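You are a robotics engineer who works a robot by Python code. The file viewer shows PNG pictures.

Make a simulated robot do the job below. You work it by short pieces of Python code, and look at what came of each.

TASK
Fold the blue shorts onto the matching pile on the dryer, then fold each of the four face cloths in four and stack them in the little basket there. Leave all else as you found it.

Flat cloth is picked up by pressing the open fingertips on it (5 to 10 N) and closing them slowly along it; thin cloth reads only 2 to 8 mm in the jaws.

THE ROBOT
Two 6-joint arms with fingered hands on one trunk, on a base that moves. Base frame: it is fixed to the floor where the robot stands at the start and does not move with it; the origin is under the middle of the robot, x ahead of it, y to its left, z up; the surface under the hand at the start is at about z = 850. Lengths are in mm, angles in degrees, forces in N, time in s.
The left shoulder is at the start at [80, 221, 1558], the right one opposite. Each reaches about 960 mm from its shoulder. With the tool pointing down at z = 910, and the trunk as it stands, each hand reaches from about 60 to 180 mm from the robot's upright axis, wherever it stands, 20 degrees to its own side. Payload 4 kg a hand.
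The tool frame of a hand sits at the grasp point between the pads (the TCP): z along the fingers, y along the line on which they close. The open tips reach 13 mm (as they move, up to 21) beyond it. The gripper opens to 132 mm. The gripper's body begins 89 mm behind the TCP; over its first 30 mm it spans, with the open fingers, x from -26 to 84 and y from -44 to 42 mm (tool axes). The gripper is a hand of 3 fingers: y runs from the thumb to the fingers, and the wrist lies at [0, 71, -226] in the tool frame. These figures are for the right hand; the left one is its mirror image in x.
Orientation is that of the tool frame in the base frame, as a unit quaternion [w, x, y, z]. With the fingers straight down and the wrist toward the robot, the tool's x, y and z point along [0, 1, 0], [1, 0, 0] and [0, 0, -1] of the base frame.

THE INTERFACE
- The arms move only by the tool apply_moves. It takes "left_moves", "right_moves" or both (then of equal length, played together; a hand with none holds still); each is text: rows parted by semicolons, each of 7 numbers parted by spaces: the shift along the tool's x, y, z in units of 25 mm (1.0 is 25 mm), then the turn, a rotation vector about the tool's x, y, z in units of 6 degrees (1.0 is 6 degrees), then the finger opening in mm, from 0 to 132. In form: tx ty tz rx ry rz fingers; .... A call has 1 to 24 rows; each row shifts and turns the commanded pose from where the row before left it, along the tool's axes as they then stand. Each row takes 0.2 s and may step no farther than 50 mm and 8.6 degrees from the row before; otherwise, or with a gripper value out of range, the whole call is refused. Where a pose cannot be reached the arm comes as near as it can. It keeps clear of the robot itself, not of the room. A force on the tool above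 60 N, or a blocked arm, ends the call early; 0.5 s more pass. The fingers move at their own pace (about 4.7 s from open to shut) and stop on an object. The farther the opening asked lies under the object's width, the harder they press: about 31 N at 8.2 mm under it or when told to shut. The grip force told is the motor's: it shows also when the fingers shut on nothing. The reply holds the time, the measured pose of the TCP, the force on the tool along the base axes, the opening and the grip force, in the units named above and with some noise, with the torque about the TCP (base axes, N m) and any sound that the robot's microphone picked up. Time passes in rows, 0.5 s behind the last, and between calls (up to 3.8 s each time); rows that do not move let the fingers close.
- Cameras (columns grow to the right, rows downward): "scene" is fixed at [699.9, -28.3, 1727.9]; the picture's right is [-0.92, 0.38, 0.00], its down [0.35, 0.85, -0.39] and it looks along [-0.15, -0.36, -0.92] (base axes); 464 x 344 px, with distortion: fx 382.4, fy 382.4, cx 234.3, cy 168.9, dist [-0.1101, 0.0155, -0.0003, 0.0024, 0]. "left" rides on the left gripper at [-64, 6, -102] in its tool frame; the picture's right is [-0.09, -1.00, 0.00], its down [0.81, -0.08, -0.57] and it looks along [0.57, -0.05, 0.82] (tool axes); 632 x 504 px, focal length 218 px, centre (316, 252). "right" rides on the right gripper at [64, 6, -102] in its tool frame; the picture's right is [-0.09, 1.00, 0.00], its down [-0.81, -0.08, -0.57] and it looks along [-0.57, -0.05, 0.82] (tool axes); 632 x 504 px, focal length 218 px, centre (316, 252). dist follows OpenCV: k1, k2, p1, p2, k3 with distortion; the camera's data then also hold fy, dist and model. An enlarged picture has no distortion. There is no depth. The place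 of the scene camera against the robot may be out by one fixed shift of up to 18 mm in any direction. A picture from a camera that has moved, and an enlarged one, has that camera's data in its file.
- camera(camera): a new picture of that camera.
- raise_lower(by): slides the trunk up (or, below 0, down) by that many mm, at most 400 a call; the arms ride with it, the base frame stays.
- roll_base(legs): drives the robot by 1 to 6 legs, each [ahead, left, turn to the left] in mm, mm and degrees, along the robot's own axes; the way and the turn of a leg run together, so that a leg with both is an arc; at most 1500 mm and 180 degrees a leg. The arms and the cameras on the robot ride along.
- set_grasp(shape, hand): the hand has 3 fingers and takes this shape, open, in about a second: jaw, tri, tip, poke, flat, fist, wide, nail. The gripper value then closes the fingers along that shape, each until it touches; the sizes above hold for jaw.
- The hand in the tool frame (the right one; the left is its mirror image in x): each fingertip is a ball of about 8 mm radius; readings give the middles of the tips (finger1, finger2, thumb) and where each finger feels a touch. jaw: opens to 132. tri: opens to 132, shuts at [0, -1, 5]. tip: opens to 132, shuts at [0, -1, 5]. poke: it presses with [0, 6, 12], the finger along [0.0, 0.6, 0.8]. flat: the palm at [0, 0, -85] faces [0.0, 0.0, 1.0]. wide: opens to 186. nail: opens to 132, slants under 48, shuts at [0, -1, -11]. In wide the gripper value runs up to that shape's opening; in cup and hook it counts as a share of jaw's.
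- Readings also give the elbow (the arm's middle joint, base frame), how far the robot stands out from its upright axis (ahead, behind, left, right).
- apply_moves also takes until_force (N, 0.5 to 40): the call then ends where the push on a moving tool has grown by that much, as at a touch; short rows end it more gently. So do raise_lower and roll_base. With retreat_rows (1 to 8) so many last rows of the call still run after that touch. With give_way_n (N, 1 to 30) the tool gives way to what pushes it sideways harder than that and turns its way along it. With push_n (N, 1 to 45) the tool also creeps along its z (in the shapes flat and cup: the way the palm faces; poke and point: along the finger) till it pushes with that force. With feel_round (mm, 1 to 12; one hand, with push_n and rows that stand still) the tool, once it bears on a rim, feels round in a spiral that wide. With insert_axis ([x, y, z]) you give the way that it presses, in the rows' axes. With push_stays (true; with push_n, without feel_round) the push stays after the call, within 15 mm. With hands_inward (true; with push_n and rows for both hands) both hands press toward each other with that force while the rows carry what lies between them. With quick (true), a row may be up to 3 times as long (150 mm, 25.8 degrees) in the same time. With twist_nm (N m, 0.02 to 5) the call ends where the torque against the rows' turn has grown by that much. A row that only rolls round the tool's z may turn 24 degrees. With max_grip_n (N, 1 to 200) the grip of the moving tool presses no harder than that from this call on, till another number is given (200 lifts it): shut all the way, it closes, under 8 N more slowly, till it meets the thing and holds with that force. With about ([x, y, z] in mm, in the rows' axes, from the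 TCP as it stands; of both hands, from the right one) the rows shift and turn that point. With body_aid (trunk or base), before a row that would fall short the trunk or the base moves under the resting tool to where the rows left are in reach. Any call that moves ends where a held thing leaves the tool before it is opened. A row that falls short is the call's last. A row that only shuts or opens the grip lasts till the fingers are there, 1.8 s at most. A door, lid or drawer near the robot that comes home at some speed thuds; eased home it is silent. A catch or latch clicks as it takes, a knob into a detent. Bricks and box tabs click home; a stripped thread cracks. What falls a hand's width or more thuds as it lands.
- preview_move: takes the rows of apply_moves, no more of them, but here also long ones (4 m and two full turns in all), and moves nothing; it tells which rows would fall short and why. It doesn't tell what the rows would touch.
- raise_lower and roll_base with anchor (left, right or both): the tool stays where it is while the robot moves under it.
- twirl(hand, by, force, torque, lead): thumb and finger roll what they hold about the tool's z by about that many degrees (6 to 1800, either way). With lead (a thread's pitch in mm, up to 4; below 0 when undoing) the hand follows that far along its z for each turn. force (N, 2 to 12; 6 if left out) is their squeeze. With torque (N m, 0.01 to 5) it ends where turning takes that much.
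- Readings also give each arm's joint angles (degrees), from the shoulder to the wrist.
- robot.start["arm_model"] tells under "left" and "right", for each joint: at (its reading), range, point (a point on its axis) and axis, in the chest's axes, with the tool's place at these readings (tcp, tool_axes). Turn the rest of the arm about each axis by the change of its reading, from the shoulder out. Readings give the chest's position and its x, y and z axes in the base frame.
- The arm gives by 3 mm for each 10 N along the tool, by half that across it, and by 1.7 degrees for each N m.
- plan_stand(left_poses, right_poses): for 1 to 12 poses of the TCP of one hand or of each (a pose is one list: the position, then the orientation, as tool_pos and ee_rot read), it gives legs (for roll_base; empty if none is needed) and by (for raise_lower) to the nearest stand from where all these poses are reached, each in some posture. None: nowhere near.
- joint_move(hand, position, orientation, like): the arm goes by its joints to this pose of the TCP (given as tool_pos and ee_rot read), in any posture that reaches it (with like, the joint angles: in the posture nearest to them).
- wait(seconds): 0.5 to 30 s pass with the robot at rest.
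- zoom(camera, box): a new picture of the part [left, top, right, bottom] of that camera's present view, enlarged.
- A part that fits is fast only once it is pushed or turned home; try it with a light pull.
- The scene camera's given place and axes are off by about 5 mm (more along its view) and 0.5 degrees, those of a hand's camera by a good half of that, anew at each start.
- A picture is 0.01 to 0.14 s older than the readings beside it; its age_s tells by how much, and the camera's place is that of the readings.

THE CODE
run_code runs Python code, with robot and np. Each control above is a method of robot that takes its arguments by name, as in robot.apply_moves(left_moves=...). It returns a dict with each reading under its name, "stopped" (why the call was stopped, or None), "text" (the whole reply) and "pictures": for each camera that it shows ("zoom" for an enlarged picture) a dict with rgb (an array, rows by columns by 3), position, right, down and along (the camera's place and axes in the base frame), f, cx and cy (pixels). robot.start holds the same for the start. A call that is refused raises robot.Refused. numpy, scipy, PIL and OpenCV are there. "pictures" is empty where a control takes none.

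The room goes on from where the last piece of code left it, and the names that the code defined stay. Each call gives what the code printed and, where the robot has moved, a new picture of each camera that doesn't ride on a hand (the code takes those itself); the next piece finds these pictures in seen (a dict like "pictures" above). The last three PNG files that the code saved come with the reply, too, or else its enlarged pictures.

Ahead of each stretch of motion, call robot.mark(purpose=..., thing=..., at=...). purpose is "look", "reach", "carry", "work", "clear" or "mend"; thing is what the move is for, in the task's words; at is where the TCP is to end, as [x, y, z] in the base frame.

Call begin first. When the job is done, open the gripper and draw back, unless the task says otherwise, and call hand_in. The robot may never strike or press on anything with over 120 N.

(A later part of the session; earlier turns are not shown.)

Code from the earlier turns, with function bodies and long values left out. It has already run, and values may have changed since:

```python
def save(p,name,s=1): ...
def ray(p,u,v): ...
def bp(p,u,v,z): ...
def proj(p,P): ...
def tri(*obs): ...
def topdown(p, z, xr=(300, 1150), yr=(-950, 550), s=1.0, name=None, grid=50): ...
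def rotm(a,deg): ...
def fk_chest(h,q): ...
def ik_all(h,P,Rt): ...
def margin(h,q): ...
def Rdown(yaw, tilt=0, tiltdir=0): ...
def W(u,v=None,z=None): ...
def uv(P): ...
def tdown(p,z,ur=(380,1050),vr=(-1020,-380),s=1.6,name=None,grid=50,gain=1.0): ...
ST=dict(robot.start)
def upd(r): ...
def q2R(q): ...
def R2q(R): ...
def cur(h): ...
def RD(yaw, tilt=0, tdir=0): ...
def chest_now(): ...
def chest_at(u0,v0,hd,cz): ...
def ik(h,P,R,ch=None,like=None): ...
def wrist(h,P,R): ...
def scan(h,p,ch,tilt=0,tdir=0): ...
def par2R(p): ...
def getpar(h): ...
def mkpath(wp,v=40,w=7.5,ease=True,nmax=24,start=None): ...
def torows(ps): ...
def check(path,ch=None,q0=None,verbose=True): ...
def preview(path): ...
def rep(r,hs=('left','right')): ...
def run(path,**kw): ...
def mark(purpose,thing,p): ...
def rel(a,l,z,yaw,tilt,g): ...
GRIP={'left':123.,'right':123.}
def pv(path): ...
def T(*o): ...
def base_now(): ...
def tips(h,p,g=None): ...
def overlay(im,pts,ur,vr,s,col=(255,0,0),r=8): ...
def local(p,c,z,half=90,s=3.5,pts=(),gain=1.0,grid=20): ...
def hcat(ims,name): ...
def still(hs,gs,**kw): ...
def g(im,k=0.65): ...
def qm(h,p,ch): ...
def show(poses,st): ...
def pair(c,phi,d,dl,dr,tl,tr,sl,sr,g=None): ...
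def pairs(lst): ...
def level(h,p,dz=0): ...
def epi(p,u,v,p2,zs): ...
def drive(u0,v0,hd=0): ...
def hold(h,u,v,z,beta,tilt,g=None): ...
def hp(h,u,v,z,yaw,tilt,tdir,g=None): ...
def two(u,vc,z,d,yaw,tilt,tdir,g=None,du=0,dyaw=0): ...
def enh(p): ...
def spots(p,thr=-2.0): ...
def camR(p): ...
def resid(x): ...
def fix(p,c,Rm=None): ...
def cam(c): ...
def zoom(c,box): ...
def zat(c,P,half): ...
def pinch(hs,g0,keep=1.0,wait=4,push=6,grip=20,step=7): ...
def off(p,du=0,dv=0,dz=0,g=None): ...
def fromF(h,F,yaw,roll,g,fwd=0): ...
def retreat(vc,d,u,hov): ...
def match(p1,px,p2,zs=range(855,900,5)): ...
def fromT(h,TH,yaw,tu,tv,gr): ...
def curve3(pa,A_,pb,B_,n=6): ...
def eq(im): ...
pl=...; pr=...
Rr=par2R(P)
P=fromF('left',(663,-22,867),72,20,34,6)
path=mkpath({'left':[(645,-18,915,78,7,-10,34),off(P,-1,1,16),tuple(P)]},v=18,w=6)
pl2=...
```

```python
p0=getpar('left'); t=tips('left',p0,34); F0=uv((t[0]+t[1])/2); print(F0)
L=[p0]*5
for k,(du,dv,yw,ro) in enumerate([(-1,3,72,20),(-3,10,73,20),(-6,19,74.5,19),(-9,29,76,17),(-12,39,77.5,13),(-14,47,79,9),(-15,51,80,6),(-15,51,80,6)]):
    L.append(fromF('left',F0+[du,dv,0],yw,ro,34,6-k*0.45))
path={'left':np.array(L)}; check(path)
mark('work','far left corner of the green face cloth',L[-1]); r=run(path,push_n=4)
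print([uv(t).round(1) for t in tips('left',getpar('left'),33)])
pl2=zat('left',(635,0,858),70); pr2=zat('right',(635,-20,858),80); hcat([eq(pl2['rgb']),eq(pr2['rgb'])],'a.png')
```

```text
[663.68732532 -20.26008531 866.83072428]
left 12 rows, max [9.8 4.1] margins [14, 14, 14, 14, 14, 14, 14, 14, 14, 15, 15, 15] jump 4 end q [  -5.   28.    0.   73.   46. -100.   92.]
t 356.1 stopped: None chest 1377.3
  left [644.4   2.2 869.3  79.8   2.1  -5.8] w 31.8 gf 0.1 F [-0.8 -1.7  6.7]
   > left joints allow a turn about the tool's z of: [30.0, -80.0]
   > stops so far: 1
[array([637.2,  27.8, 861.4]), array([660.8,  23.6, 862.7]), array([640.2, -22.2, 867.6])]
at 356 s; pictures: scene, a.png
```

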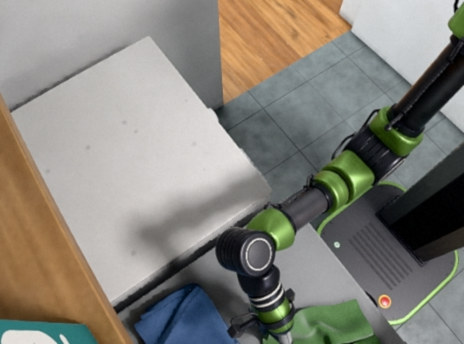

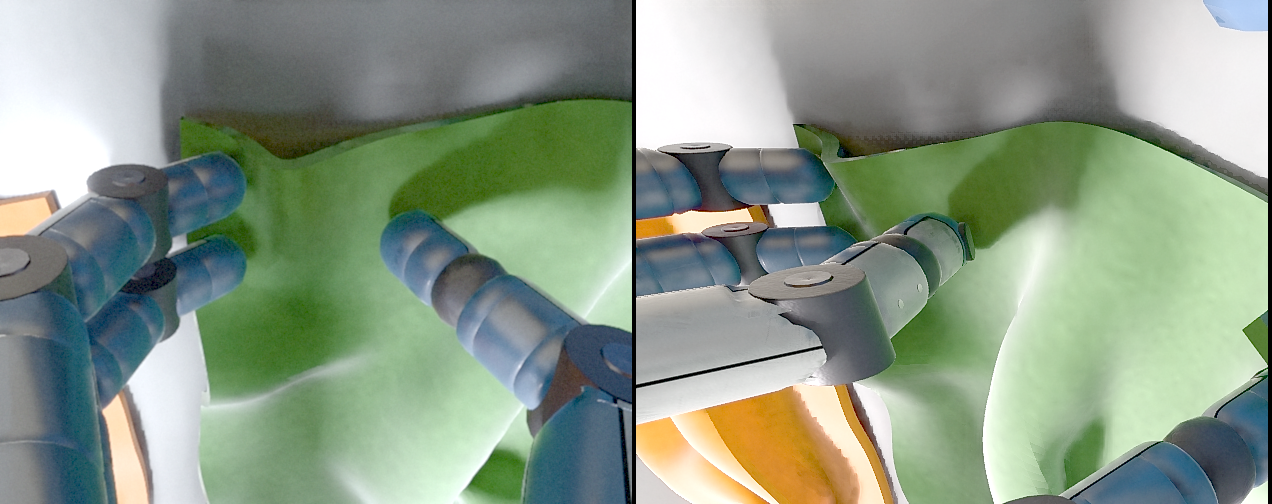

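```python
p0=getpar('left'); t=tips('left',p0,34); F0=uv((t[0]+t[1])/2)
L=[p0,fromF('left',F0+[0,0,0.3],80,2,34,1.5),fromF('left',F0+[0,0,0.5],80,-1.2,34,1)]
path={'left':np.array(L)}; check(path)
rows=torows(path['left'])[0]
prev=34; rows+=['0 0 0 0 0 0 34']*2
for x in (27,20,13,6,0):
    rows.append('0 %.4f 0 0 0 0 %.1f'%(-0.6*(prev-x)/2/25,x)); prev=x
rows+=['0 0 0 0 0 0 0']*2
mark('reach','far left corner of the green face cloth',L[-1])
r=robot.apply_moves(left_moves='; '.join(rows),push_n=6,max_grip_n=20); GRIP['left']=0.; rep(r); print(ST['left_fingertips'])
pl2=zat('left',(640,-5,860),60); pr2=zat('right',(640,-10,860),70); hcat([eq(pl2['rgb']),eq(pr2['rgb'])],'a.png')
```

```text
left 2 rows, max [1.3 4. ] margins [15, 15] jump 4 end q [ -9.  29.   0.  71.  39. -99.  94.]
t 359.0 stopped: None chest 1377.3
  left [642.4  -7.2 867.3  80.2   1.1   1.1] w 4.8 gf 19.9 F [0.7 0.2 4.7]
  right [ 613.4 -150.8  906.   -90.     6.2   15.8] w 6.8 gf 19.8 F [-0.1  0.2 -0.1]
   > left_mean force: [0.06, 1.22, 6.48]
   > right_mean force: [-0.13, 0.19, -0.02]
   > left joints allow a turn about the tool's z of: [30.0, -70.0]
   > stops so far: 1
[[-12.5, 5.8, 6.2], [12.1, 11.9, 5.2], [0.0, -13.2, 3.2]]
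at 359 s; pictures: scene, a.png
```

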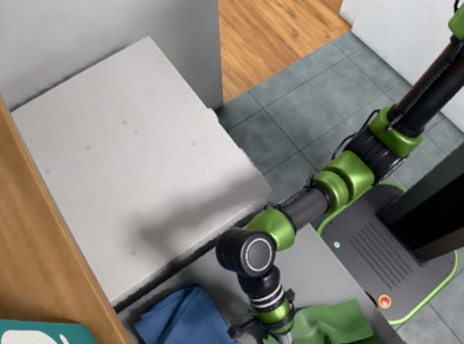

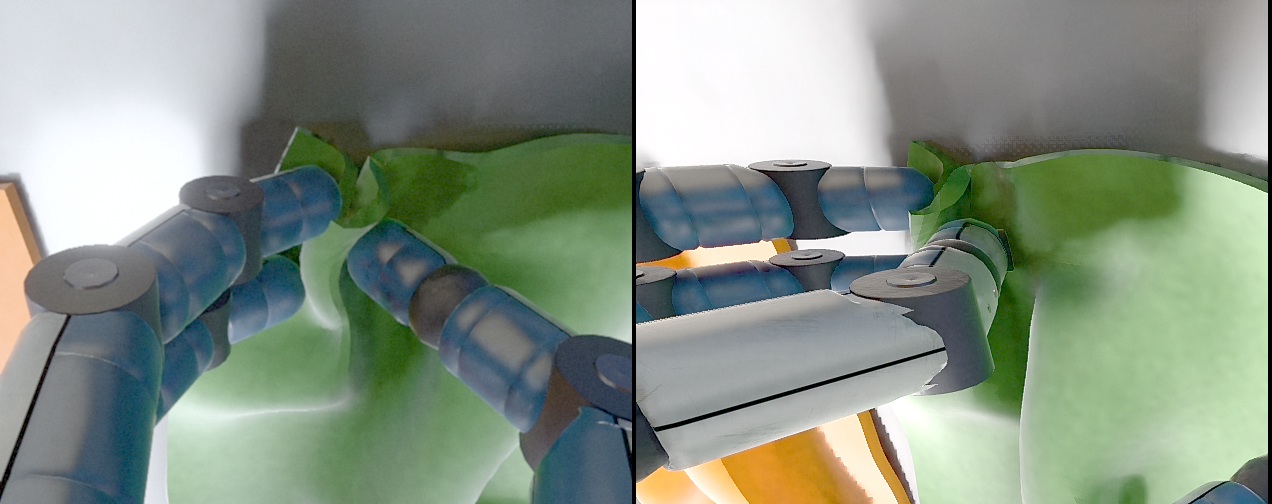

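```python
a1=two(620,-84,925,164,80,14,-30,0); a2=two(603,-86,965,174,62,42,-42,0); a3=two(585,-88,1000,180,45,66,-45,0)
path=mkpath({'left':[(640,-6,888,80,4,-2,0),(628,-2,925,76,14,-9,0),a2[0],a3[0]],'right':[(613,-155,912,-88,8,16,0),(611,-163,932,-78,16,17,0),a2[1],a3[1]]},v=16,w=7); check(path)
if pv(path):
    mark('carry','green face cloth',a3[0]); r=run(path)
    pl=cam('left'); pr=cam('right'); hcat([g(pl['rgb'],1.4),g(pr['rgb'],1.4)],'a.png')
```

```text
left 15 rows, max [14.6  6.4] margins [15, 15, 14, 14, 14, 14, 14, 14, 14, 13, 13, 13, 13, 13, 13] jump 7 end q [   7.    4.    0.  107.   75. -102.   34.]
right 15 rows, max [9.  6.4] margins [20, 20, 19, 17, 16, 15, 14, 13, 13, 12, 12, 12, 11, 11, 11] jump 7 end q [  12.    3.    0.  108.   75. -104.   34.]
preview: every row is in reach
t 362.8 stopped: None chest 1377.3
  left [585.4   1.3 997.7  45.4  46.6 -46.4] w 5.2 gf 20.4 F [-0.7 -0.4 -2.8]
  right [ 586.1 -178.   999.9  -45.    46.5   46.7] w 6.8 gf 20.7 F [-1.6 -0.1 -0.5]
   > left joints allow a turn about the tool's z of: [200.0, -130.0]
   > right joints allow a turn about the tool's z of: [130.0, -200.0]
   > stops so far: 1
at 363 s; pictures: scene, a.png
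```

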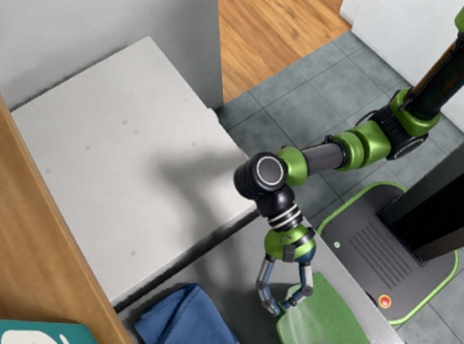

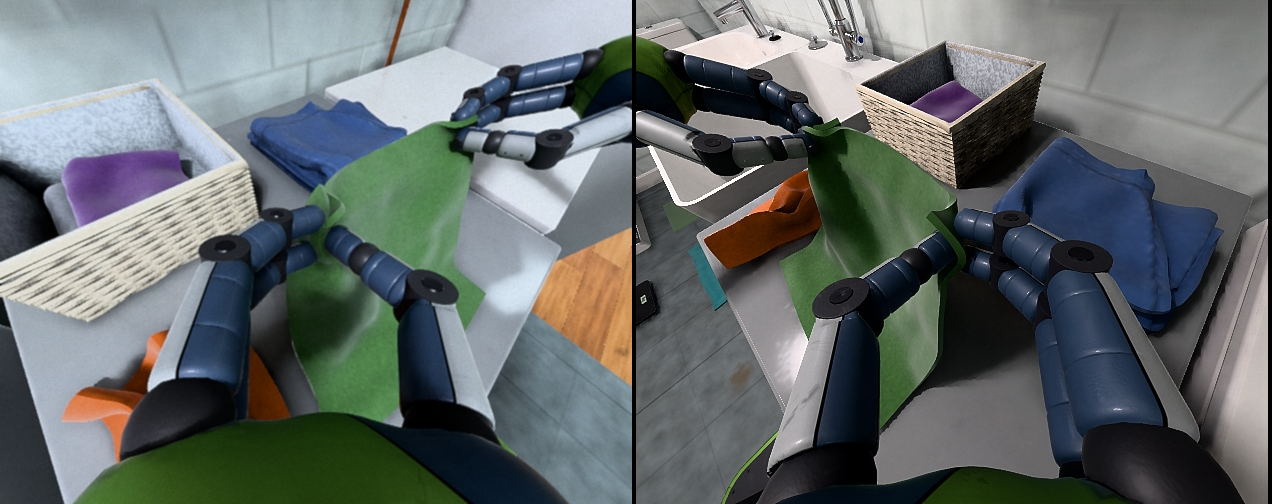

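```python
robot.mark(purpose='carry',thing='green face cloth',at=[float(round(x)) for x in W((585,-470,1130))])
r=robot.raise_lower(by=130); rep(r)
if not r['stopped']:
    r=drive(22,-575)
print(getpar('left').round(1),getpar('right').round(1))
pl=cam('left'); pr=cam('right'); hcat([g(pl['rgb'],1.4),g(pr['rgb'],1.4)],'a.png')
P=(getpar('left')+getpar('right'))/2; ps=zat('scene',(P[0],P[1],P[2]-100),170); hcat([g(ps['rgb'],1.4)],'b.png')
```

```text
t 364.9 stopped: None chest 1508.1
  left [ 584.8    1.3 1127.    45.4   46.6  -46.4] w 5.2 gf 20.0 F [ 0.5 -0.3 -2.8]
  right [ 584.8 -178.  1129.2  -45.    46.5   46.7] w 6.8 gf 20.3 F [-1.6 -0.4 -1.2]
   > stops so far: 1
t 368.5 stopped: None chest 1507.9
  left [ 585.3 -484.  1127.6   45.8   47.1  -46. ] w 5.2 gf 20.6 F [-0.3 -0.2 -2.3]
  right [ 587.2 -663.5 1129.8  -44.6   46.    47.2] w 6.8 gf 20.1 F [-1.7  0.1 -0.3]
   > stops so far: 1
base [  24.6 -574.6    1.7]
[ 585.3 -484.  1127.6   45.8   47.1  -46.     0. ] [ 587.2 -663.5 1129.8  -44.6   46.    47.2    0. ]
at 369 s; pictures: scene, a.png, b.png
```

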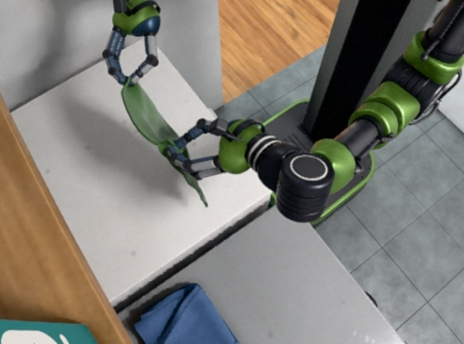

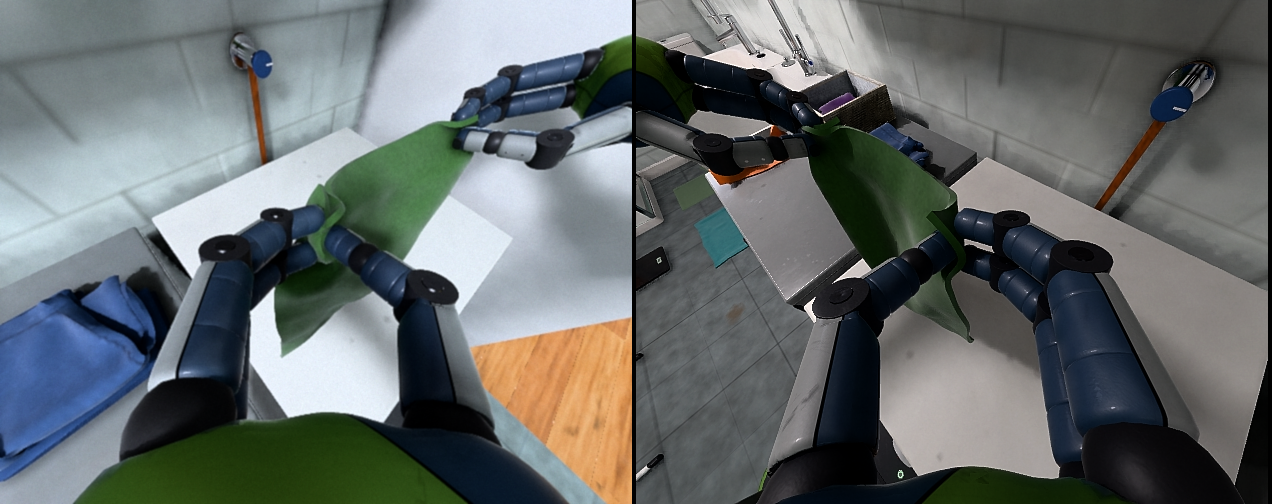

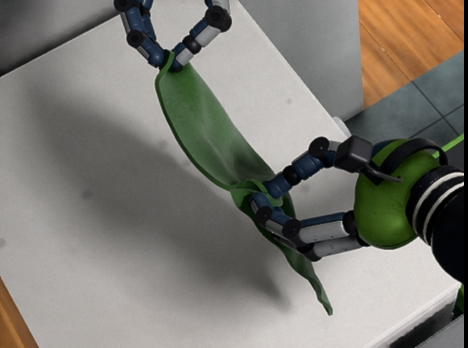

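```python
print('BL',T((pl,281,357),(ps,331,315)))
pz=zat('right',(590,-690,900),90); pz2=zat('left',(590,-690,900),120); hcat([g(pz['rgb'],1.4),g(pz2['rgb'],1.4)],'a.png')
for z in (885,895,905): print(z,uv(bp(pr,972-636,342,z)).round(1))
```

```text
BL (array([ 574.7, -434.9,  903.7]), [1.4, 1.4])
885 [ 581.7 -676.7  885. ]
895 [ 580.6 -677.7  895. ]
905 [ 579.6 -678.7  905. ]
at 369 s; pictures: a.png
```

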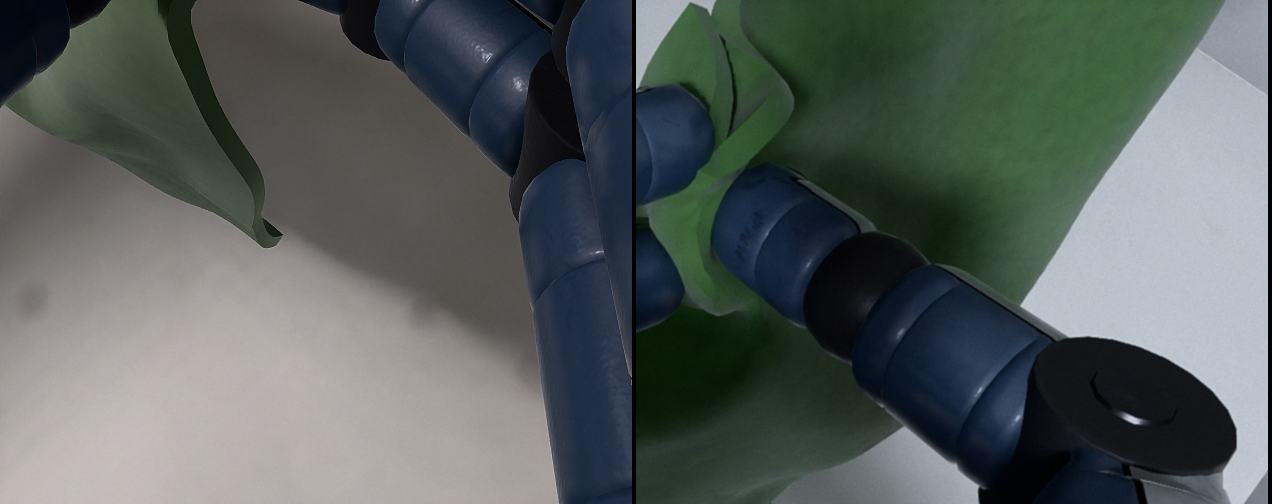

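```python
vc=-574; d=181
path=pairs([two(580,vc,1100,d,45,66,-45,0),two(588,vc,1076,d,45,66,-45,0),two(630,vc,1056,d,45,66,-45,0),two(712,vc,1000,d,41,63,-45,0),two(760,vc,953,d,36,60,-45,0)])
path=mkpath(path,v=14,w=6); q=check(path)
p2=mkpath(pairs([two(732,vc,950,d,14,55,-48,0),two(682,vc,924,d,-24,47,-50,0),two(625,vc,884,d,-50,41,-52,0)]),v=14,w=7,start={h:path[h][-1] for h in path}); check(p2,q0=q)
if pv(path):
    mark('work','green face cloth',path['left'][-1]); r=run(path)
    pl=cam('left'); pr=cam('right'); hcat([g(pl['rgb'],1.4),g(pr['rgb'],1.4)],'a.png')
    ps=zat('scene',(660,-560,870),190); hcat([g(ps['rgb'],1.4),tdown(ps,854,(540,800),(-720,-400),1.9,grid=20,gain=1.5)],'b.png')
```

```text
left 22 rows, max [13.4  1.3] margins [13, 13, 13, 14, 15, 15, 16, 16, 17, 18, 18, 19, 20, 20, 21, 22, 23, 25, 26, 28, -99, -99] jump 10 end q [  4.  39.   0.  31.  63. -86.  -7.]
right 22 rows, max [13.4  1.3] margins [11, 12, 12, 13, 14, 14, 15, 16, 16, 17, 17, 18, 19, 19, 20, 21, 22, 23, 25, 27, 29, 25] jump 7 end q [  7.  40.   0.  27.  62. -85.  -9.]
left 16 rows, max [13.3  6.6] margins [-99, 23, 27, 25, 24, 23, 22, 22, 22, 22, 23, 24, 25, 26, 27, 27] jump 8 end q [ -8.  15.   0.  71.   2. -87. -44.]
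right 16 rows, max [13.3  6.6] margins [28, 27, 25, 23, 22, 21, 21, 20, 21, 21, 22, 23, 24, 25, 26, 26] jump 6 end q [ -5.  13.   0.  75.   2. -88. -44.]
preview: every row is in reach
t 375.5 stopped: None chest 1506.4
  left [ 762.  -482.8  951.3   35.9   42.1  -42.6] w 5.2 gf 19.9 F [-0.5  0.1 -2.2]
  right [ 760.3 -663.5  953.1  -36.1   42.5   42.1] w 6.6 gf 20.1 F [-1.3  0.  -0.1]
   > left joints allow a turn about the tool's z of: [180.0, 0.0]
   > right joints allow a turn about the tool's z of: [160.0, -180.0]
   > stops so far: 1
at 376 s; pictures: scene, a.png, b.png
```

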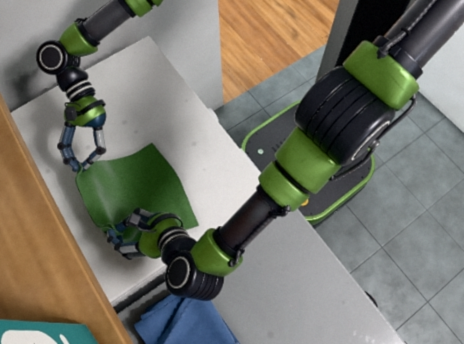

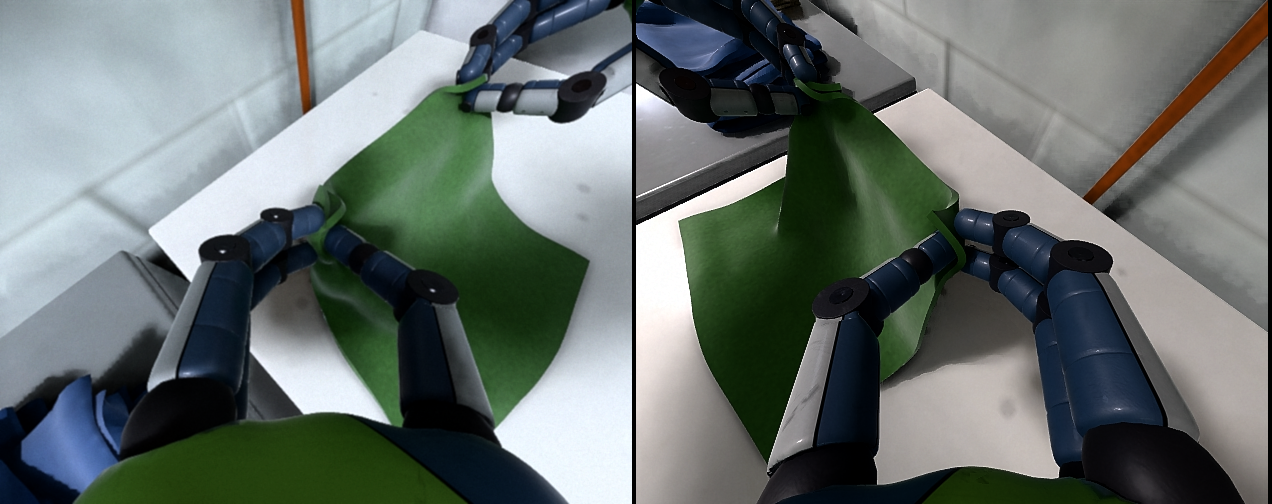

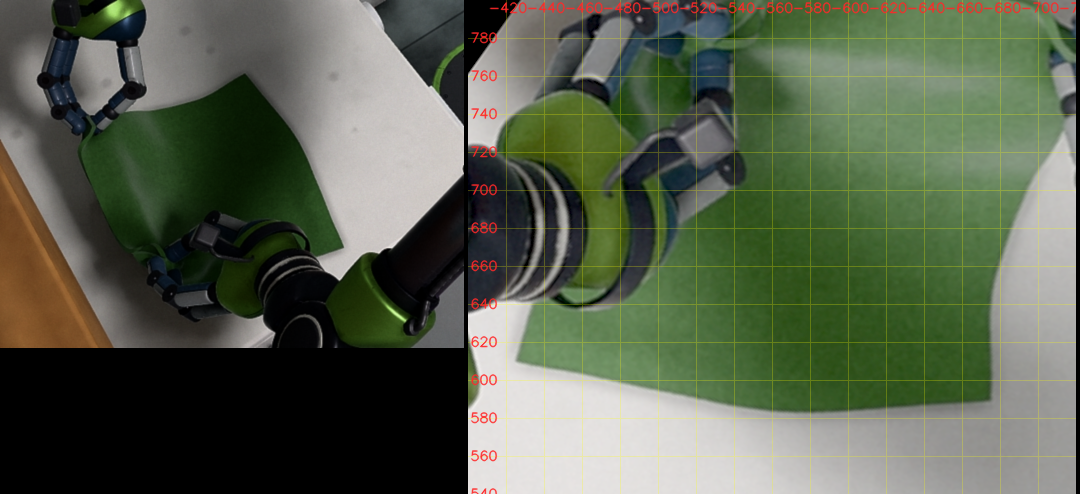

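```python
path=mkpath({'left':[hp('left',738,-480,950,14,55,-48,0),hp('left',694,-475,924,-24,47,-50,0),hp('left',645,-471,885,-50,41,-52,0)],
             'right':[hp('right',728,-662,950,14,55,-48,0),hp('right',674,-659,924,-24,47,-50,0),hp('right',618,-656,884,-50,41,-52,0)]},v=14,w=7); check(path)
if pv(path):
    mark('work','green face cloth',path['left'][-1]); r=run(path)
    pl=cam('left'); pr=cam('right'); hcat([g(pl['rgb'],1.5),g(pr['rgb'],1.5)],'a.png')
    ps=zat('scene',(660,-560,870),170); hcat([g(ps['rgb'],1.5),tdown(ps,860,(540,780),(-720,-400),1.9,grid=20,gain=1.6)],'b.png')
```

```text
left 16 rows, max [12.2  6.6] margins [-99, 21, 28, 26, 24, 23, 23, 22, 23, 23, 24, 24, 25, 27, 28, 28] jump 10 end q [ -7.  18.   0.  68.   2. -86. -45.]
right 16 rows, max [13.2  6.6] margins [28, 26, 24, 22, 21, 20, 20, 19, 20, 20, 21, 22, 23, 24, 25, 26] jump 5 end q [ -6.  12.   0.  77.   2. -89. -43.]
preview: every row is in reach
t 379.4 stopped: None chest 1506.5
  left [ 642.9 -471.5  886.3  -50.    25.5  -32.2] w 3.6 gf 19.5 F [ 0.2 -2.3 -1.4]
  right [ 617.5 -655.1  884.5   50.3   25.    32.7] w 6.4 gf 19.9 F [0.  1.8 0.2]
   > left joints allow a turn about the tool's z of: [100.0, -230.0]
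   > right joints allow a turn about the tool's z of: [220.0, -110.0]
   > stops so far: 1
at 379 s; pictures: scene, a.png, b.png
```

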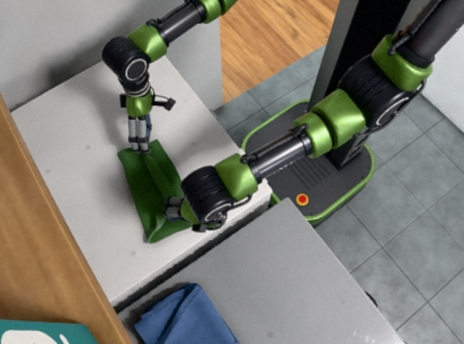

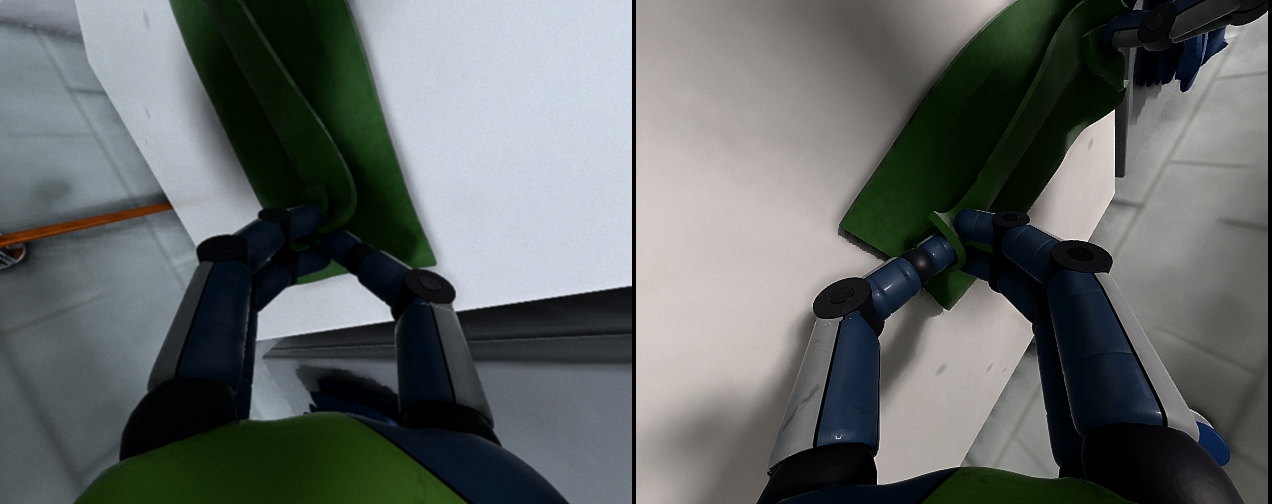

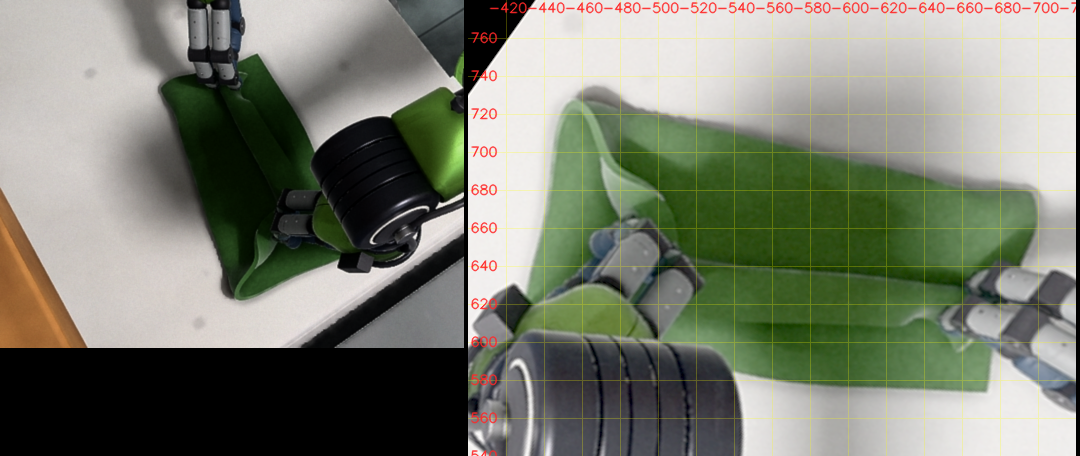

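```python
pr1=zat('right',(635,-560,875),110); pl1=zat('left',(635,-540,875),100)
hcat([eq(pl1['rgb']),eq(pr1['rgb'])],'a.png')
pr2=zat('right',(630,-660,870),80); pl2=zat('left',(650,-460,870),80)
hcat([eq(pl2['rgb']),eq(pr2['rgb'])],'b.png')
ps1=zat('scene',(650,-650,870),70); ps2=zat('scene',(680,-480,870),70)
hcat([eq(ps1['rgb']),eq(ps2['rgb'])],'c.png')
print('BL',uv(bp(pl,436,264,854)).round(1),'BR',uv(bp(pr,839-636,230,854)).round(1))
```

```text
BL [ 607.8 -427.6  854. ] BR [ 574.3 -680.1  854. ]
at 379 s; pictures: a.png, b.png, c.png
```

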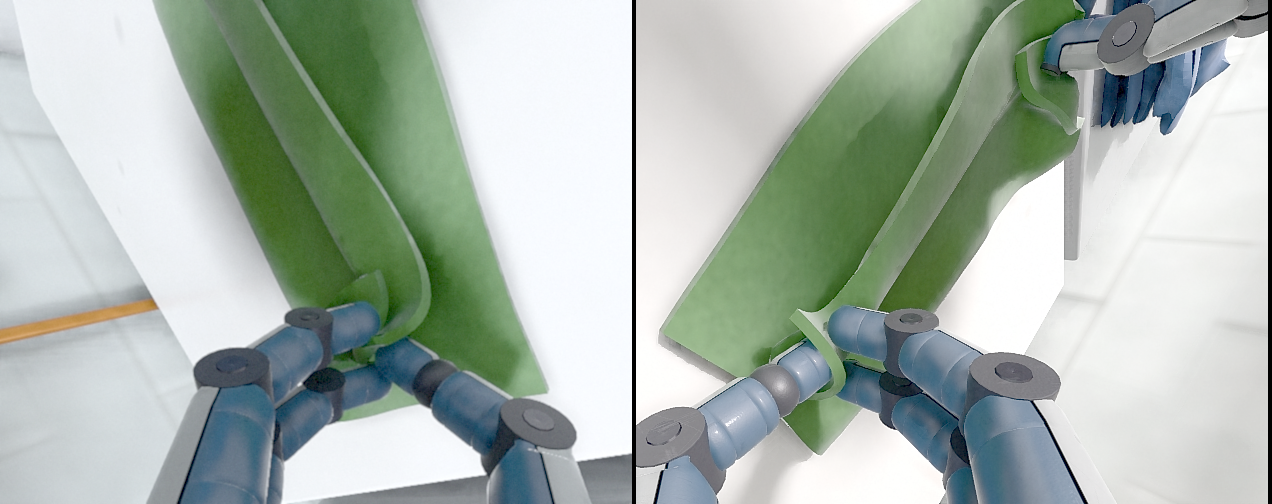

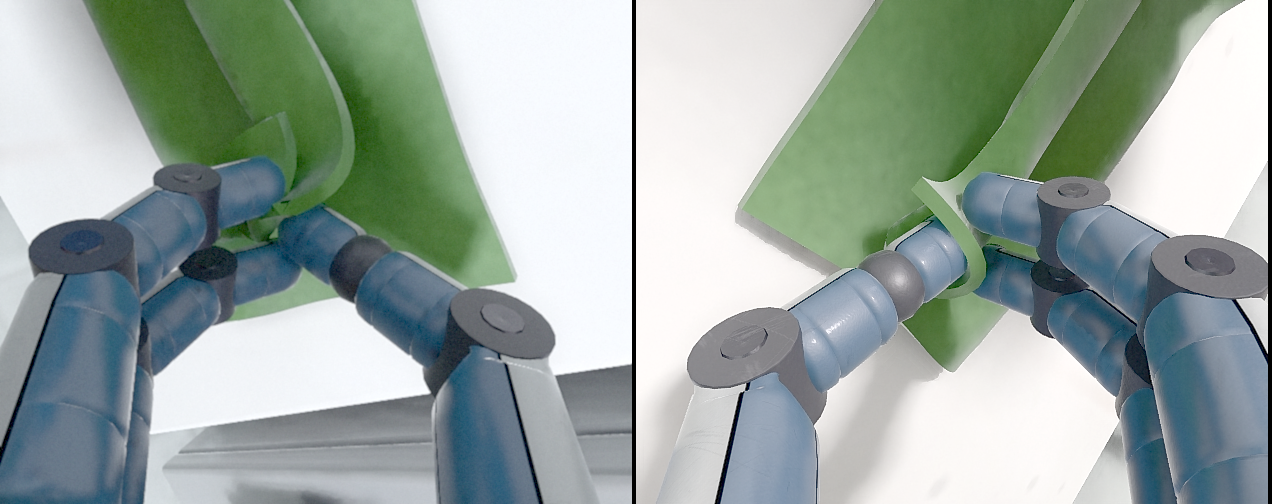

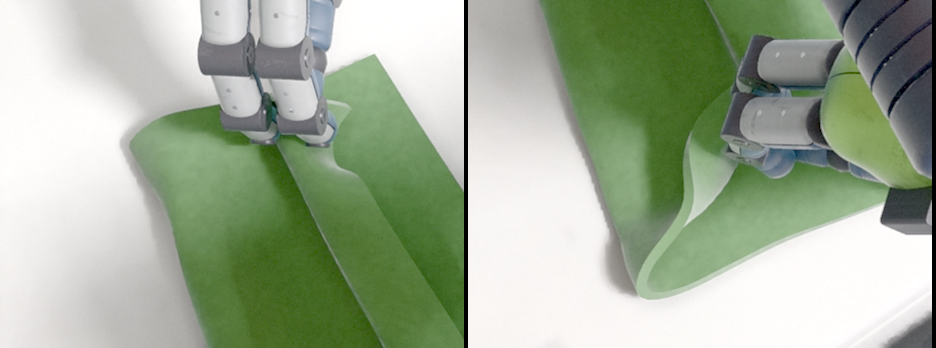

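```python
Lf=np.array([629,-480.]); Rf=np.array([601,-656.]); eu=np.array([0.991,-0.132])
def both(a,z,yaw,tilt,tdir,dyaw=-4):
    l=Lf+a*eu; r_=Rf+a*eu
    return hp('left',l[0],l[1],z,yaw+dyaw,tilt,tdir+dyaw,0),hp('right',r_[0],r_[1],z,yaw-dyaw,tilt,tdir-dyaw,0)
path=mkpath(pairs([both(20,905,-46,43,-52,-2),both(42,938,-34,46,-51)]),v=12,w=6); check(path)
if pv(path):
    mark('mend','pleat in the green face cloth',path['left'][-1]); r=run(path)
    pl=cam('left'); pr=cam('right'); hcat([eq(pl['rgb']),eq(pr['rgb'])],'a.png')
    ps=zat('scene',(660,-560,880),170); hcat([g(ps['rgb'],1.7),tdown(ps,860,(540,780),(-720,-400),1.9,grid=20,gain=1.6)],'b.png')
```

```text
left 8 rows, max [10.2  2.9] margins [28, 27, 25, 24, 22, 21, 20, 20] jump 2 end q [ -5.  23.   0.  67.  12. -95. -39.]
right 8 rows, max [10.2  3.5] margins [25, 24, 23, 21, 20, 19, 18, 18] jump 2 end q [ -2.  14.   0.  81.  13. -97. -29.]
preview: every row is in reach
t 381.5 stopped: None chest 1506.5
  left [ 670.7 -485.7  937.9  -38.    26.2  -37.6] w 3.6 gf 19.8 F [-0.5 -0.9 -2.2]
  right [ 642.6 -661.8  938.4   29.9   31.6   33.4] w 6.2 gf 20.0 F [-1.1 -0.2 -0.5]
   > left joints allow a turn about the tool's z of: [120.0, -210.0]
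   > right joints allow a turn about the tool's z of: [200.0, -130.0]
   > stops so far: 1
at 381 s; pictures: scene, a.png, b.png
```

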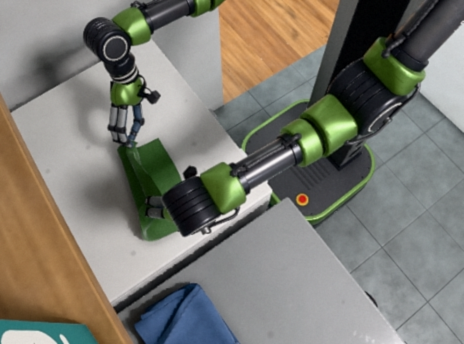

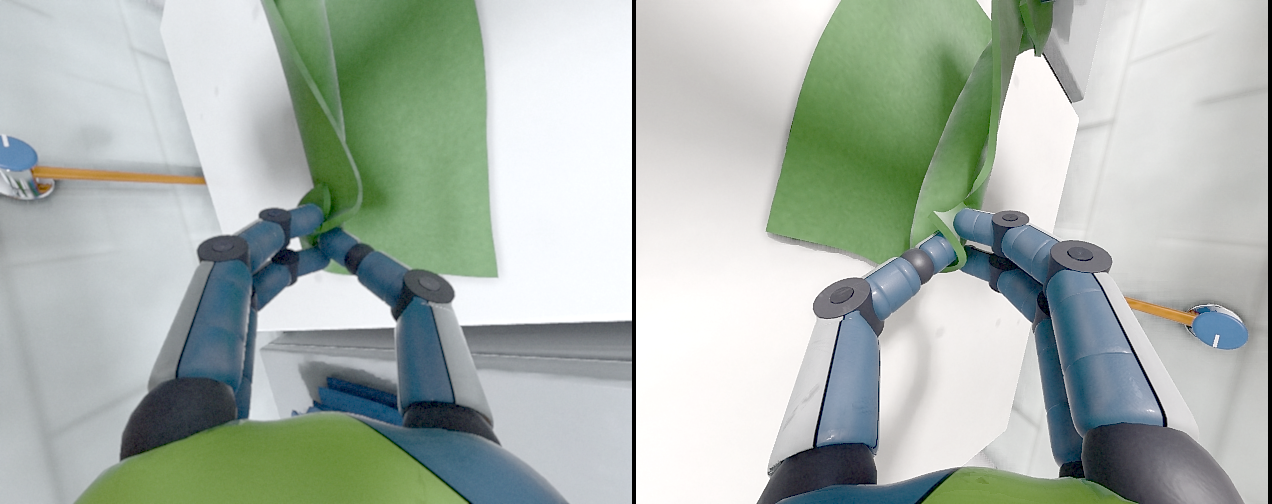

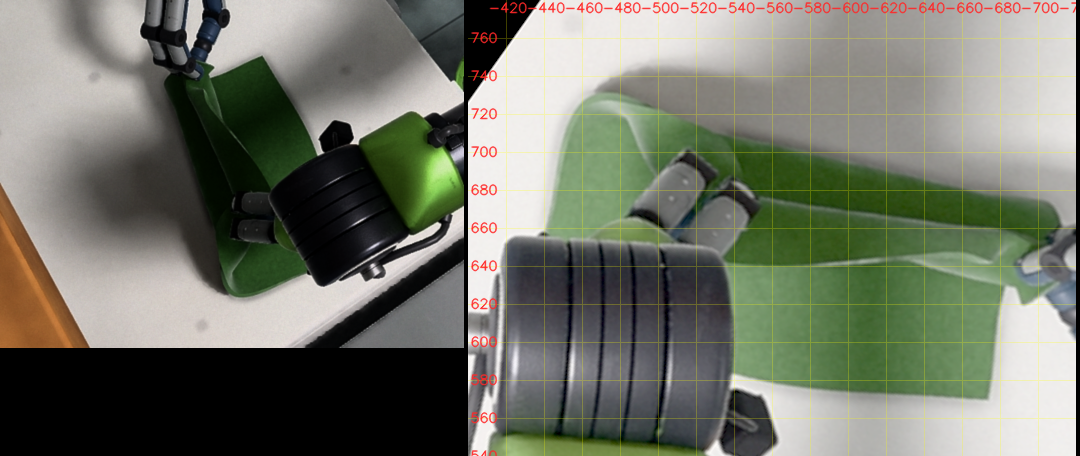

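```python
print('BL',uv(bp(pl,497,277,854)).round(1),'BR',uv(bp(pr,767-636,231,854)).round(1))
for a,z in ((85,950),(50,944),(24,926),(0,886)):
  for yaw,tilt,tdir in ((-10,52,-50),(-30,50,-55),(-50,41,-52),(-50,52,-60),(-65,50,-65),(-75,52,-72),(-60,55,-50)):
    ps_=both(a,z,yaw,tilt,tdir); o=[]
    for h,p in zip(('left','right'),ps_):
        q=ik(h,W(p[:3]),par2R(p),None,like=np.array(ST[h+'_joint angles'])); o.append(None if q is None else int(margin(h,q)))
    print(a,z,(yaw,tilt,tdir),o,'x axis R',uv(par2R(ps_[1])[:,0]).round(2))
pz=zat('right',(640,-660,890),70); pz2=zat('scene',(650,-660,890),70); hcat([eq(pz['rgb']),eq(pz2['rgb'])],'a.png')
```

```text
BL [ 609.  -428.9  854. ] BR [ 570.2 -678.4  854. ]
85 950 (-10, 52, -50) [21, 19] x axis R [-0.28  0.82  0.51]
85 950 (-30, 50, -55) [23, 19] x axis R [-0.53  0.78  0.32]
85 950 (-50, 41, -52) [24, 19] x axis R [-0.73  0.69  0.02]
85 950 (-50, 52, -60) [29, 24] x axis R [-0.76  0.64  0.14]
85 950 (-65, 50, -65) [32, 27] x axis R [-0.87  0.48  0.  ]
85 950 (-75, 52, -72) [36, 30] x axis R [-0.94  0.34 -0.04]
85 950 (-60, 55, -50) [39, 36] x axis R [-0.78  0.61 -0.14]
50 944 (-10, 52, -50) [18, 18] x axis R [-0.28  0.82  0.51]
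50 944 (-30, 50, -55) [19, 17] x axis R [-0.53  0.78  0.32]
50 944 (-50, 41, -52) [21, 17] x axis R [-0.73  0.69  0.02]
50 944 (-50, 52, -60) [25, 23] x axis R [-0.76  0.64  0.14]
50 944 (-65, 50, -65) [29, 25] x axis R [-0.87  0.48  0.  ]
50 944 (-75, 52, -72) [32, 28] x axis R [-0.94  0.34 -0.04]
50 944 (-60, 55, -50) [37, 36] x axis R [-0.78  0.61 -0.14]
24 926 (-10, 52, -50) [18, 19] x axis R [-0.28  0.82  0.51]
24 926 (-30, 50, -55) [20, 19] x axis R [-0.53  0.78  0.32]
24 926 (-50, 41, -52) [22, 19] x axis R [-0.73  0.69  0.02]
24 926 (-50, 52, -60) [26, 24] x axis R [-0.76  0.64  0.14]
24 926 (-65, 50, -65) [29, 27] x axis R [-0.87  0.48  0.  ]
24 926 (-75, 52, -72) [32, 29] x axis R [-0.94  0.34 -0.04]
24 926 (-60, 55, -50) [39, 38] x axis R [-0.78  0.61 -0.14]
0 886 (-10, 52, -50) [23, 24] x axis R [-0.28  0.82  0.51]
0 886 (-30, 50, -55) [25, 24] x axis R [-0.53  0.78  0.32]
0 886 (-50, 41, -52) [27, 25] x axis R [-0.73  0.69  0.02]
0 886 (-50, 52, -60) [31, 30] x axis R [-0.76  0.64  0.14]
0 886 (-65, 50, -65) [35, 33] x axis R [-0.87  0.48  0.  ]
0 886 (-75, 52, -72) [37, 35] x axis R [-0.94  0.34 -0.04]
0 886 (-60, 55, -50) [45, 44] x axis R [-0.78  0.61 -0.14]
at 381 s; pictures: a.png
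```

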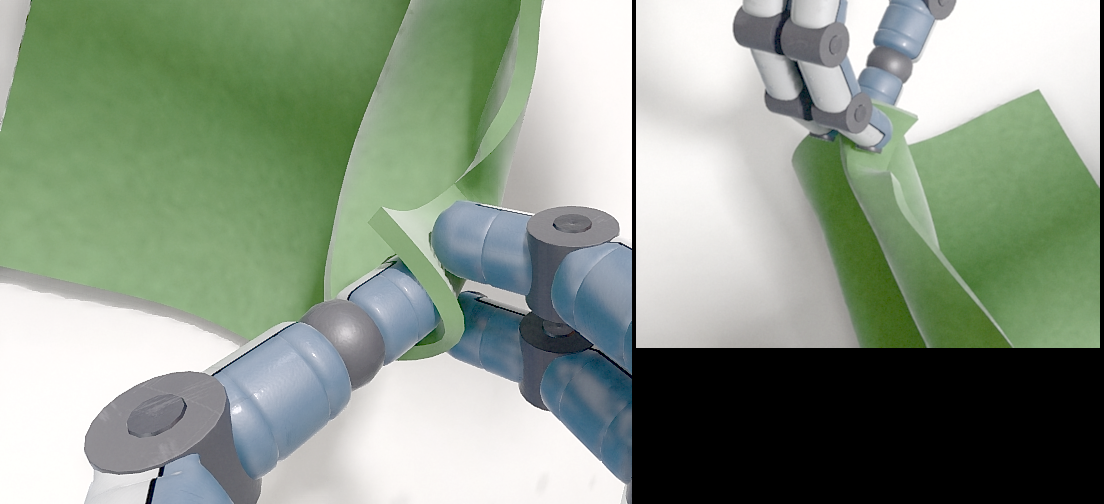

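```python
Lf=np.array([630,-481.]); Rf=np.array([597,-655.]); eu=np.array([0.988,-0.153])
path=mkpath(pairs([both(68,956,-36,48,-53),both(92,962,-36,50,-55)]),v=12,w=6); check(path)
if pv(path):
    r=run(path)
    pl=cam('left'); pr=cam('right'); hcat([eq(pl['rgb']),eq(pr['rgb'])],'a.png')
    ps=zat('scene',(660,-560,880),170); hcat([g(ps['rgb'],1.7),tdown(ps,858,(540,780),(-720,-400),1.9,grid=20,gain=1.6)],'b.png')
```

```text
left 7 rows, max [11.2  1.1] margins [20, 20, 20, 21, 22, 23, 23] jump 4 end q [ -4.  33.   0.  54.  16. -91. -44.]
right 7 rows, max [10.8  1.1] margins [17, 17, 17, 17, 18, 18, 18] jump 2 end q [  1.  21.   0.  73.  17. -96. -35.]
preview: every row is in reach
t 383.4 stopped: None chest 1506.5
  left [ 720.2 -495.1  961.6  -40.1   25.8  -42.8] w 3.6 gf 20.4 F [-0.6 -0.4 -1.6]
  right [ 687.7 -669.3  961.8   31.8   31.5   38.8] w 6.2 gf 20.1 F [-0.9 -0.1 -0.3]
   > left joints allow a turn about the tool's z of: [120.0, -220.0]
   > right joints allow a turn about the tool's z of: [210.0, -120.0]
   > stops so far: 1
at 383 s; pictures: scene, a.png, b.png
```

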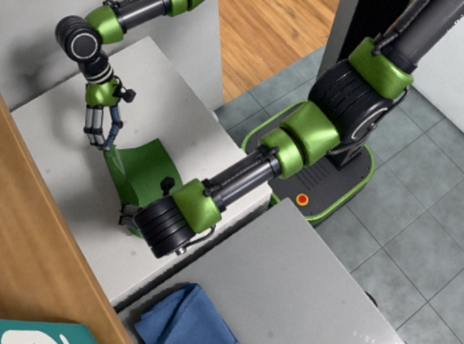

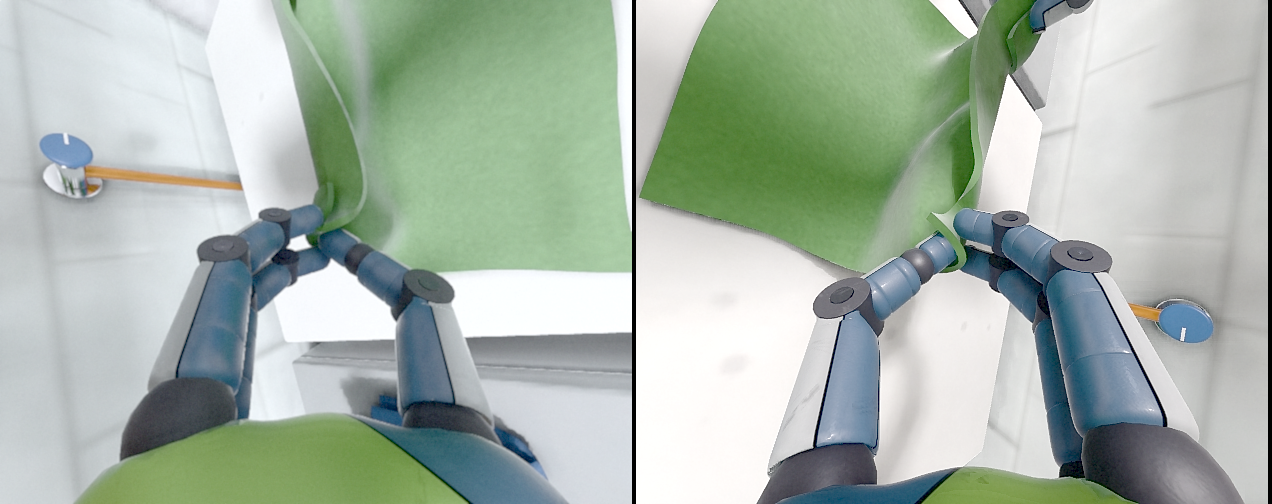

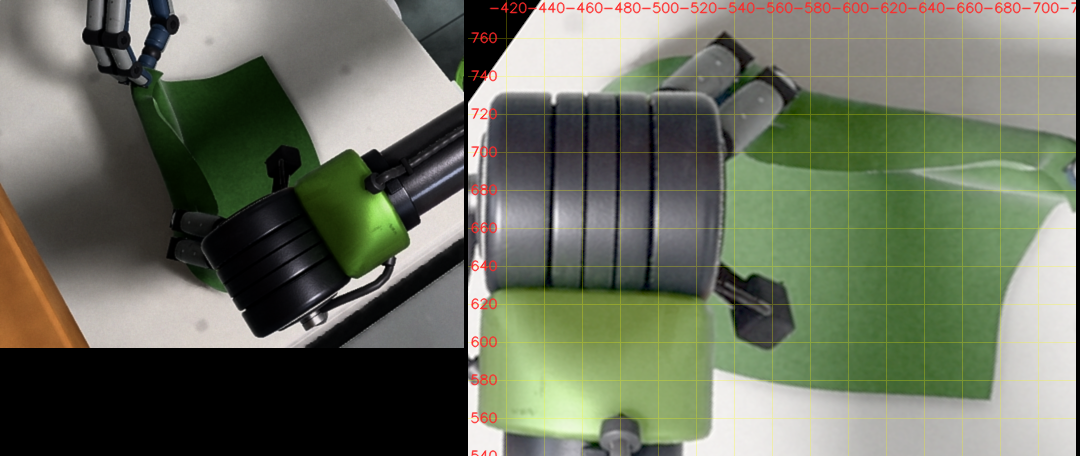

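```python
path=mkpath(pairs([both(54,950,-58,52,-58),both(25,930,-68,52,-58),both(9,907,-73,51,-58),both(2,887,-75,50,-58)]),v=11,w=6); check(path)
if pv(path):
    mark('work','green face cloth',path['left'][-1]); r=run(path)
    pl=cam('left'); pr=cam('right'); hcat([eq(pl['rgb']),eq(pr['rgb'])],'a.png')
    ps=zat('scene',(660,-560,880),170); hcat([g(ps['rgb'],1.7),tdown(ps,858,(540,780),(-720,-400),1.9,grid=20,gain=1.6)],'b.png')
```

```text
left 14 rows, max [10.4  5.6] margins [24, 24, 26, 28, 29, 31, 33, 35, 37, 39, 40, 42, 44, 44] jump 5 end q [ -5.  12.   0.  73.   4. -70. -72.]
right 14 rows, max [10.4  5.7] margins [19, 20, 22, 24, 26, 29, 31, 33, 35, 37, 39, 40, 42, 42] jump 4 end q [ -5.   3.   0.  85.   1. -72. -60.]
preview: every row is in reach
t 386.9 stopped: None chest 1506.5
  left [ 632.1 -481.5  887.6  -78.6   23.7  -44.5] w 3.6 gf 20.0 F [-0.9  0.7 -1.1]
  right [ 598.5 -655.2  887.2   71.1   29.1   40.3] w 6.4 gf 20.6 F [-1.1  0.2  0.2]
   > left joints allow a turn about the tool's z of: [70.0, -260.0]
   > right joints allow a turn about the tool's z of: [250.0, -80.0]
   > stops so far: 1
at 387 s; pictures: scene, a.png, b.png
```

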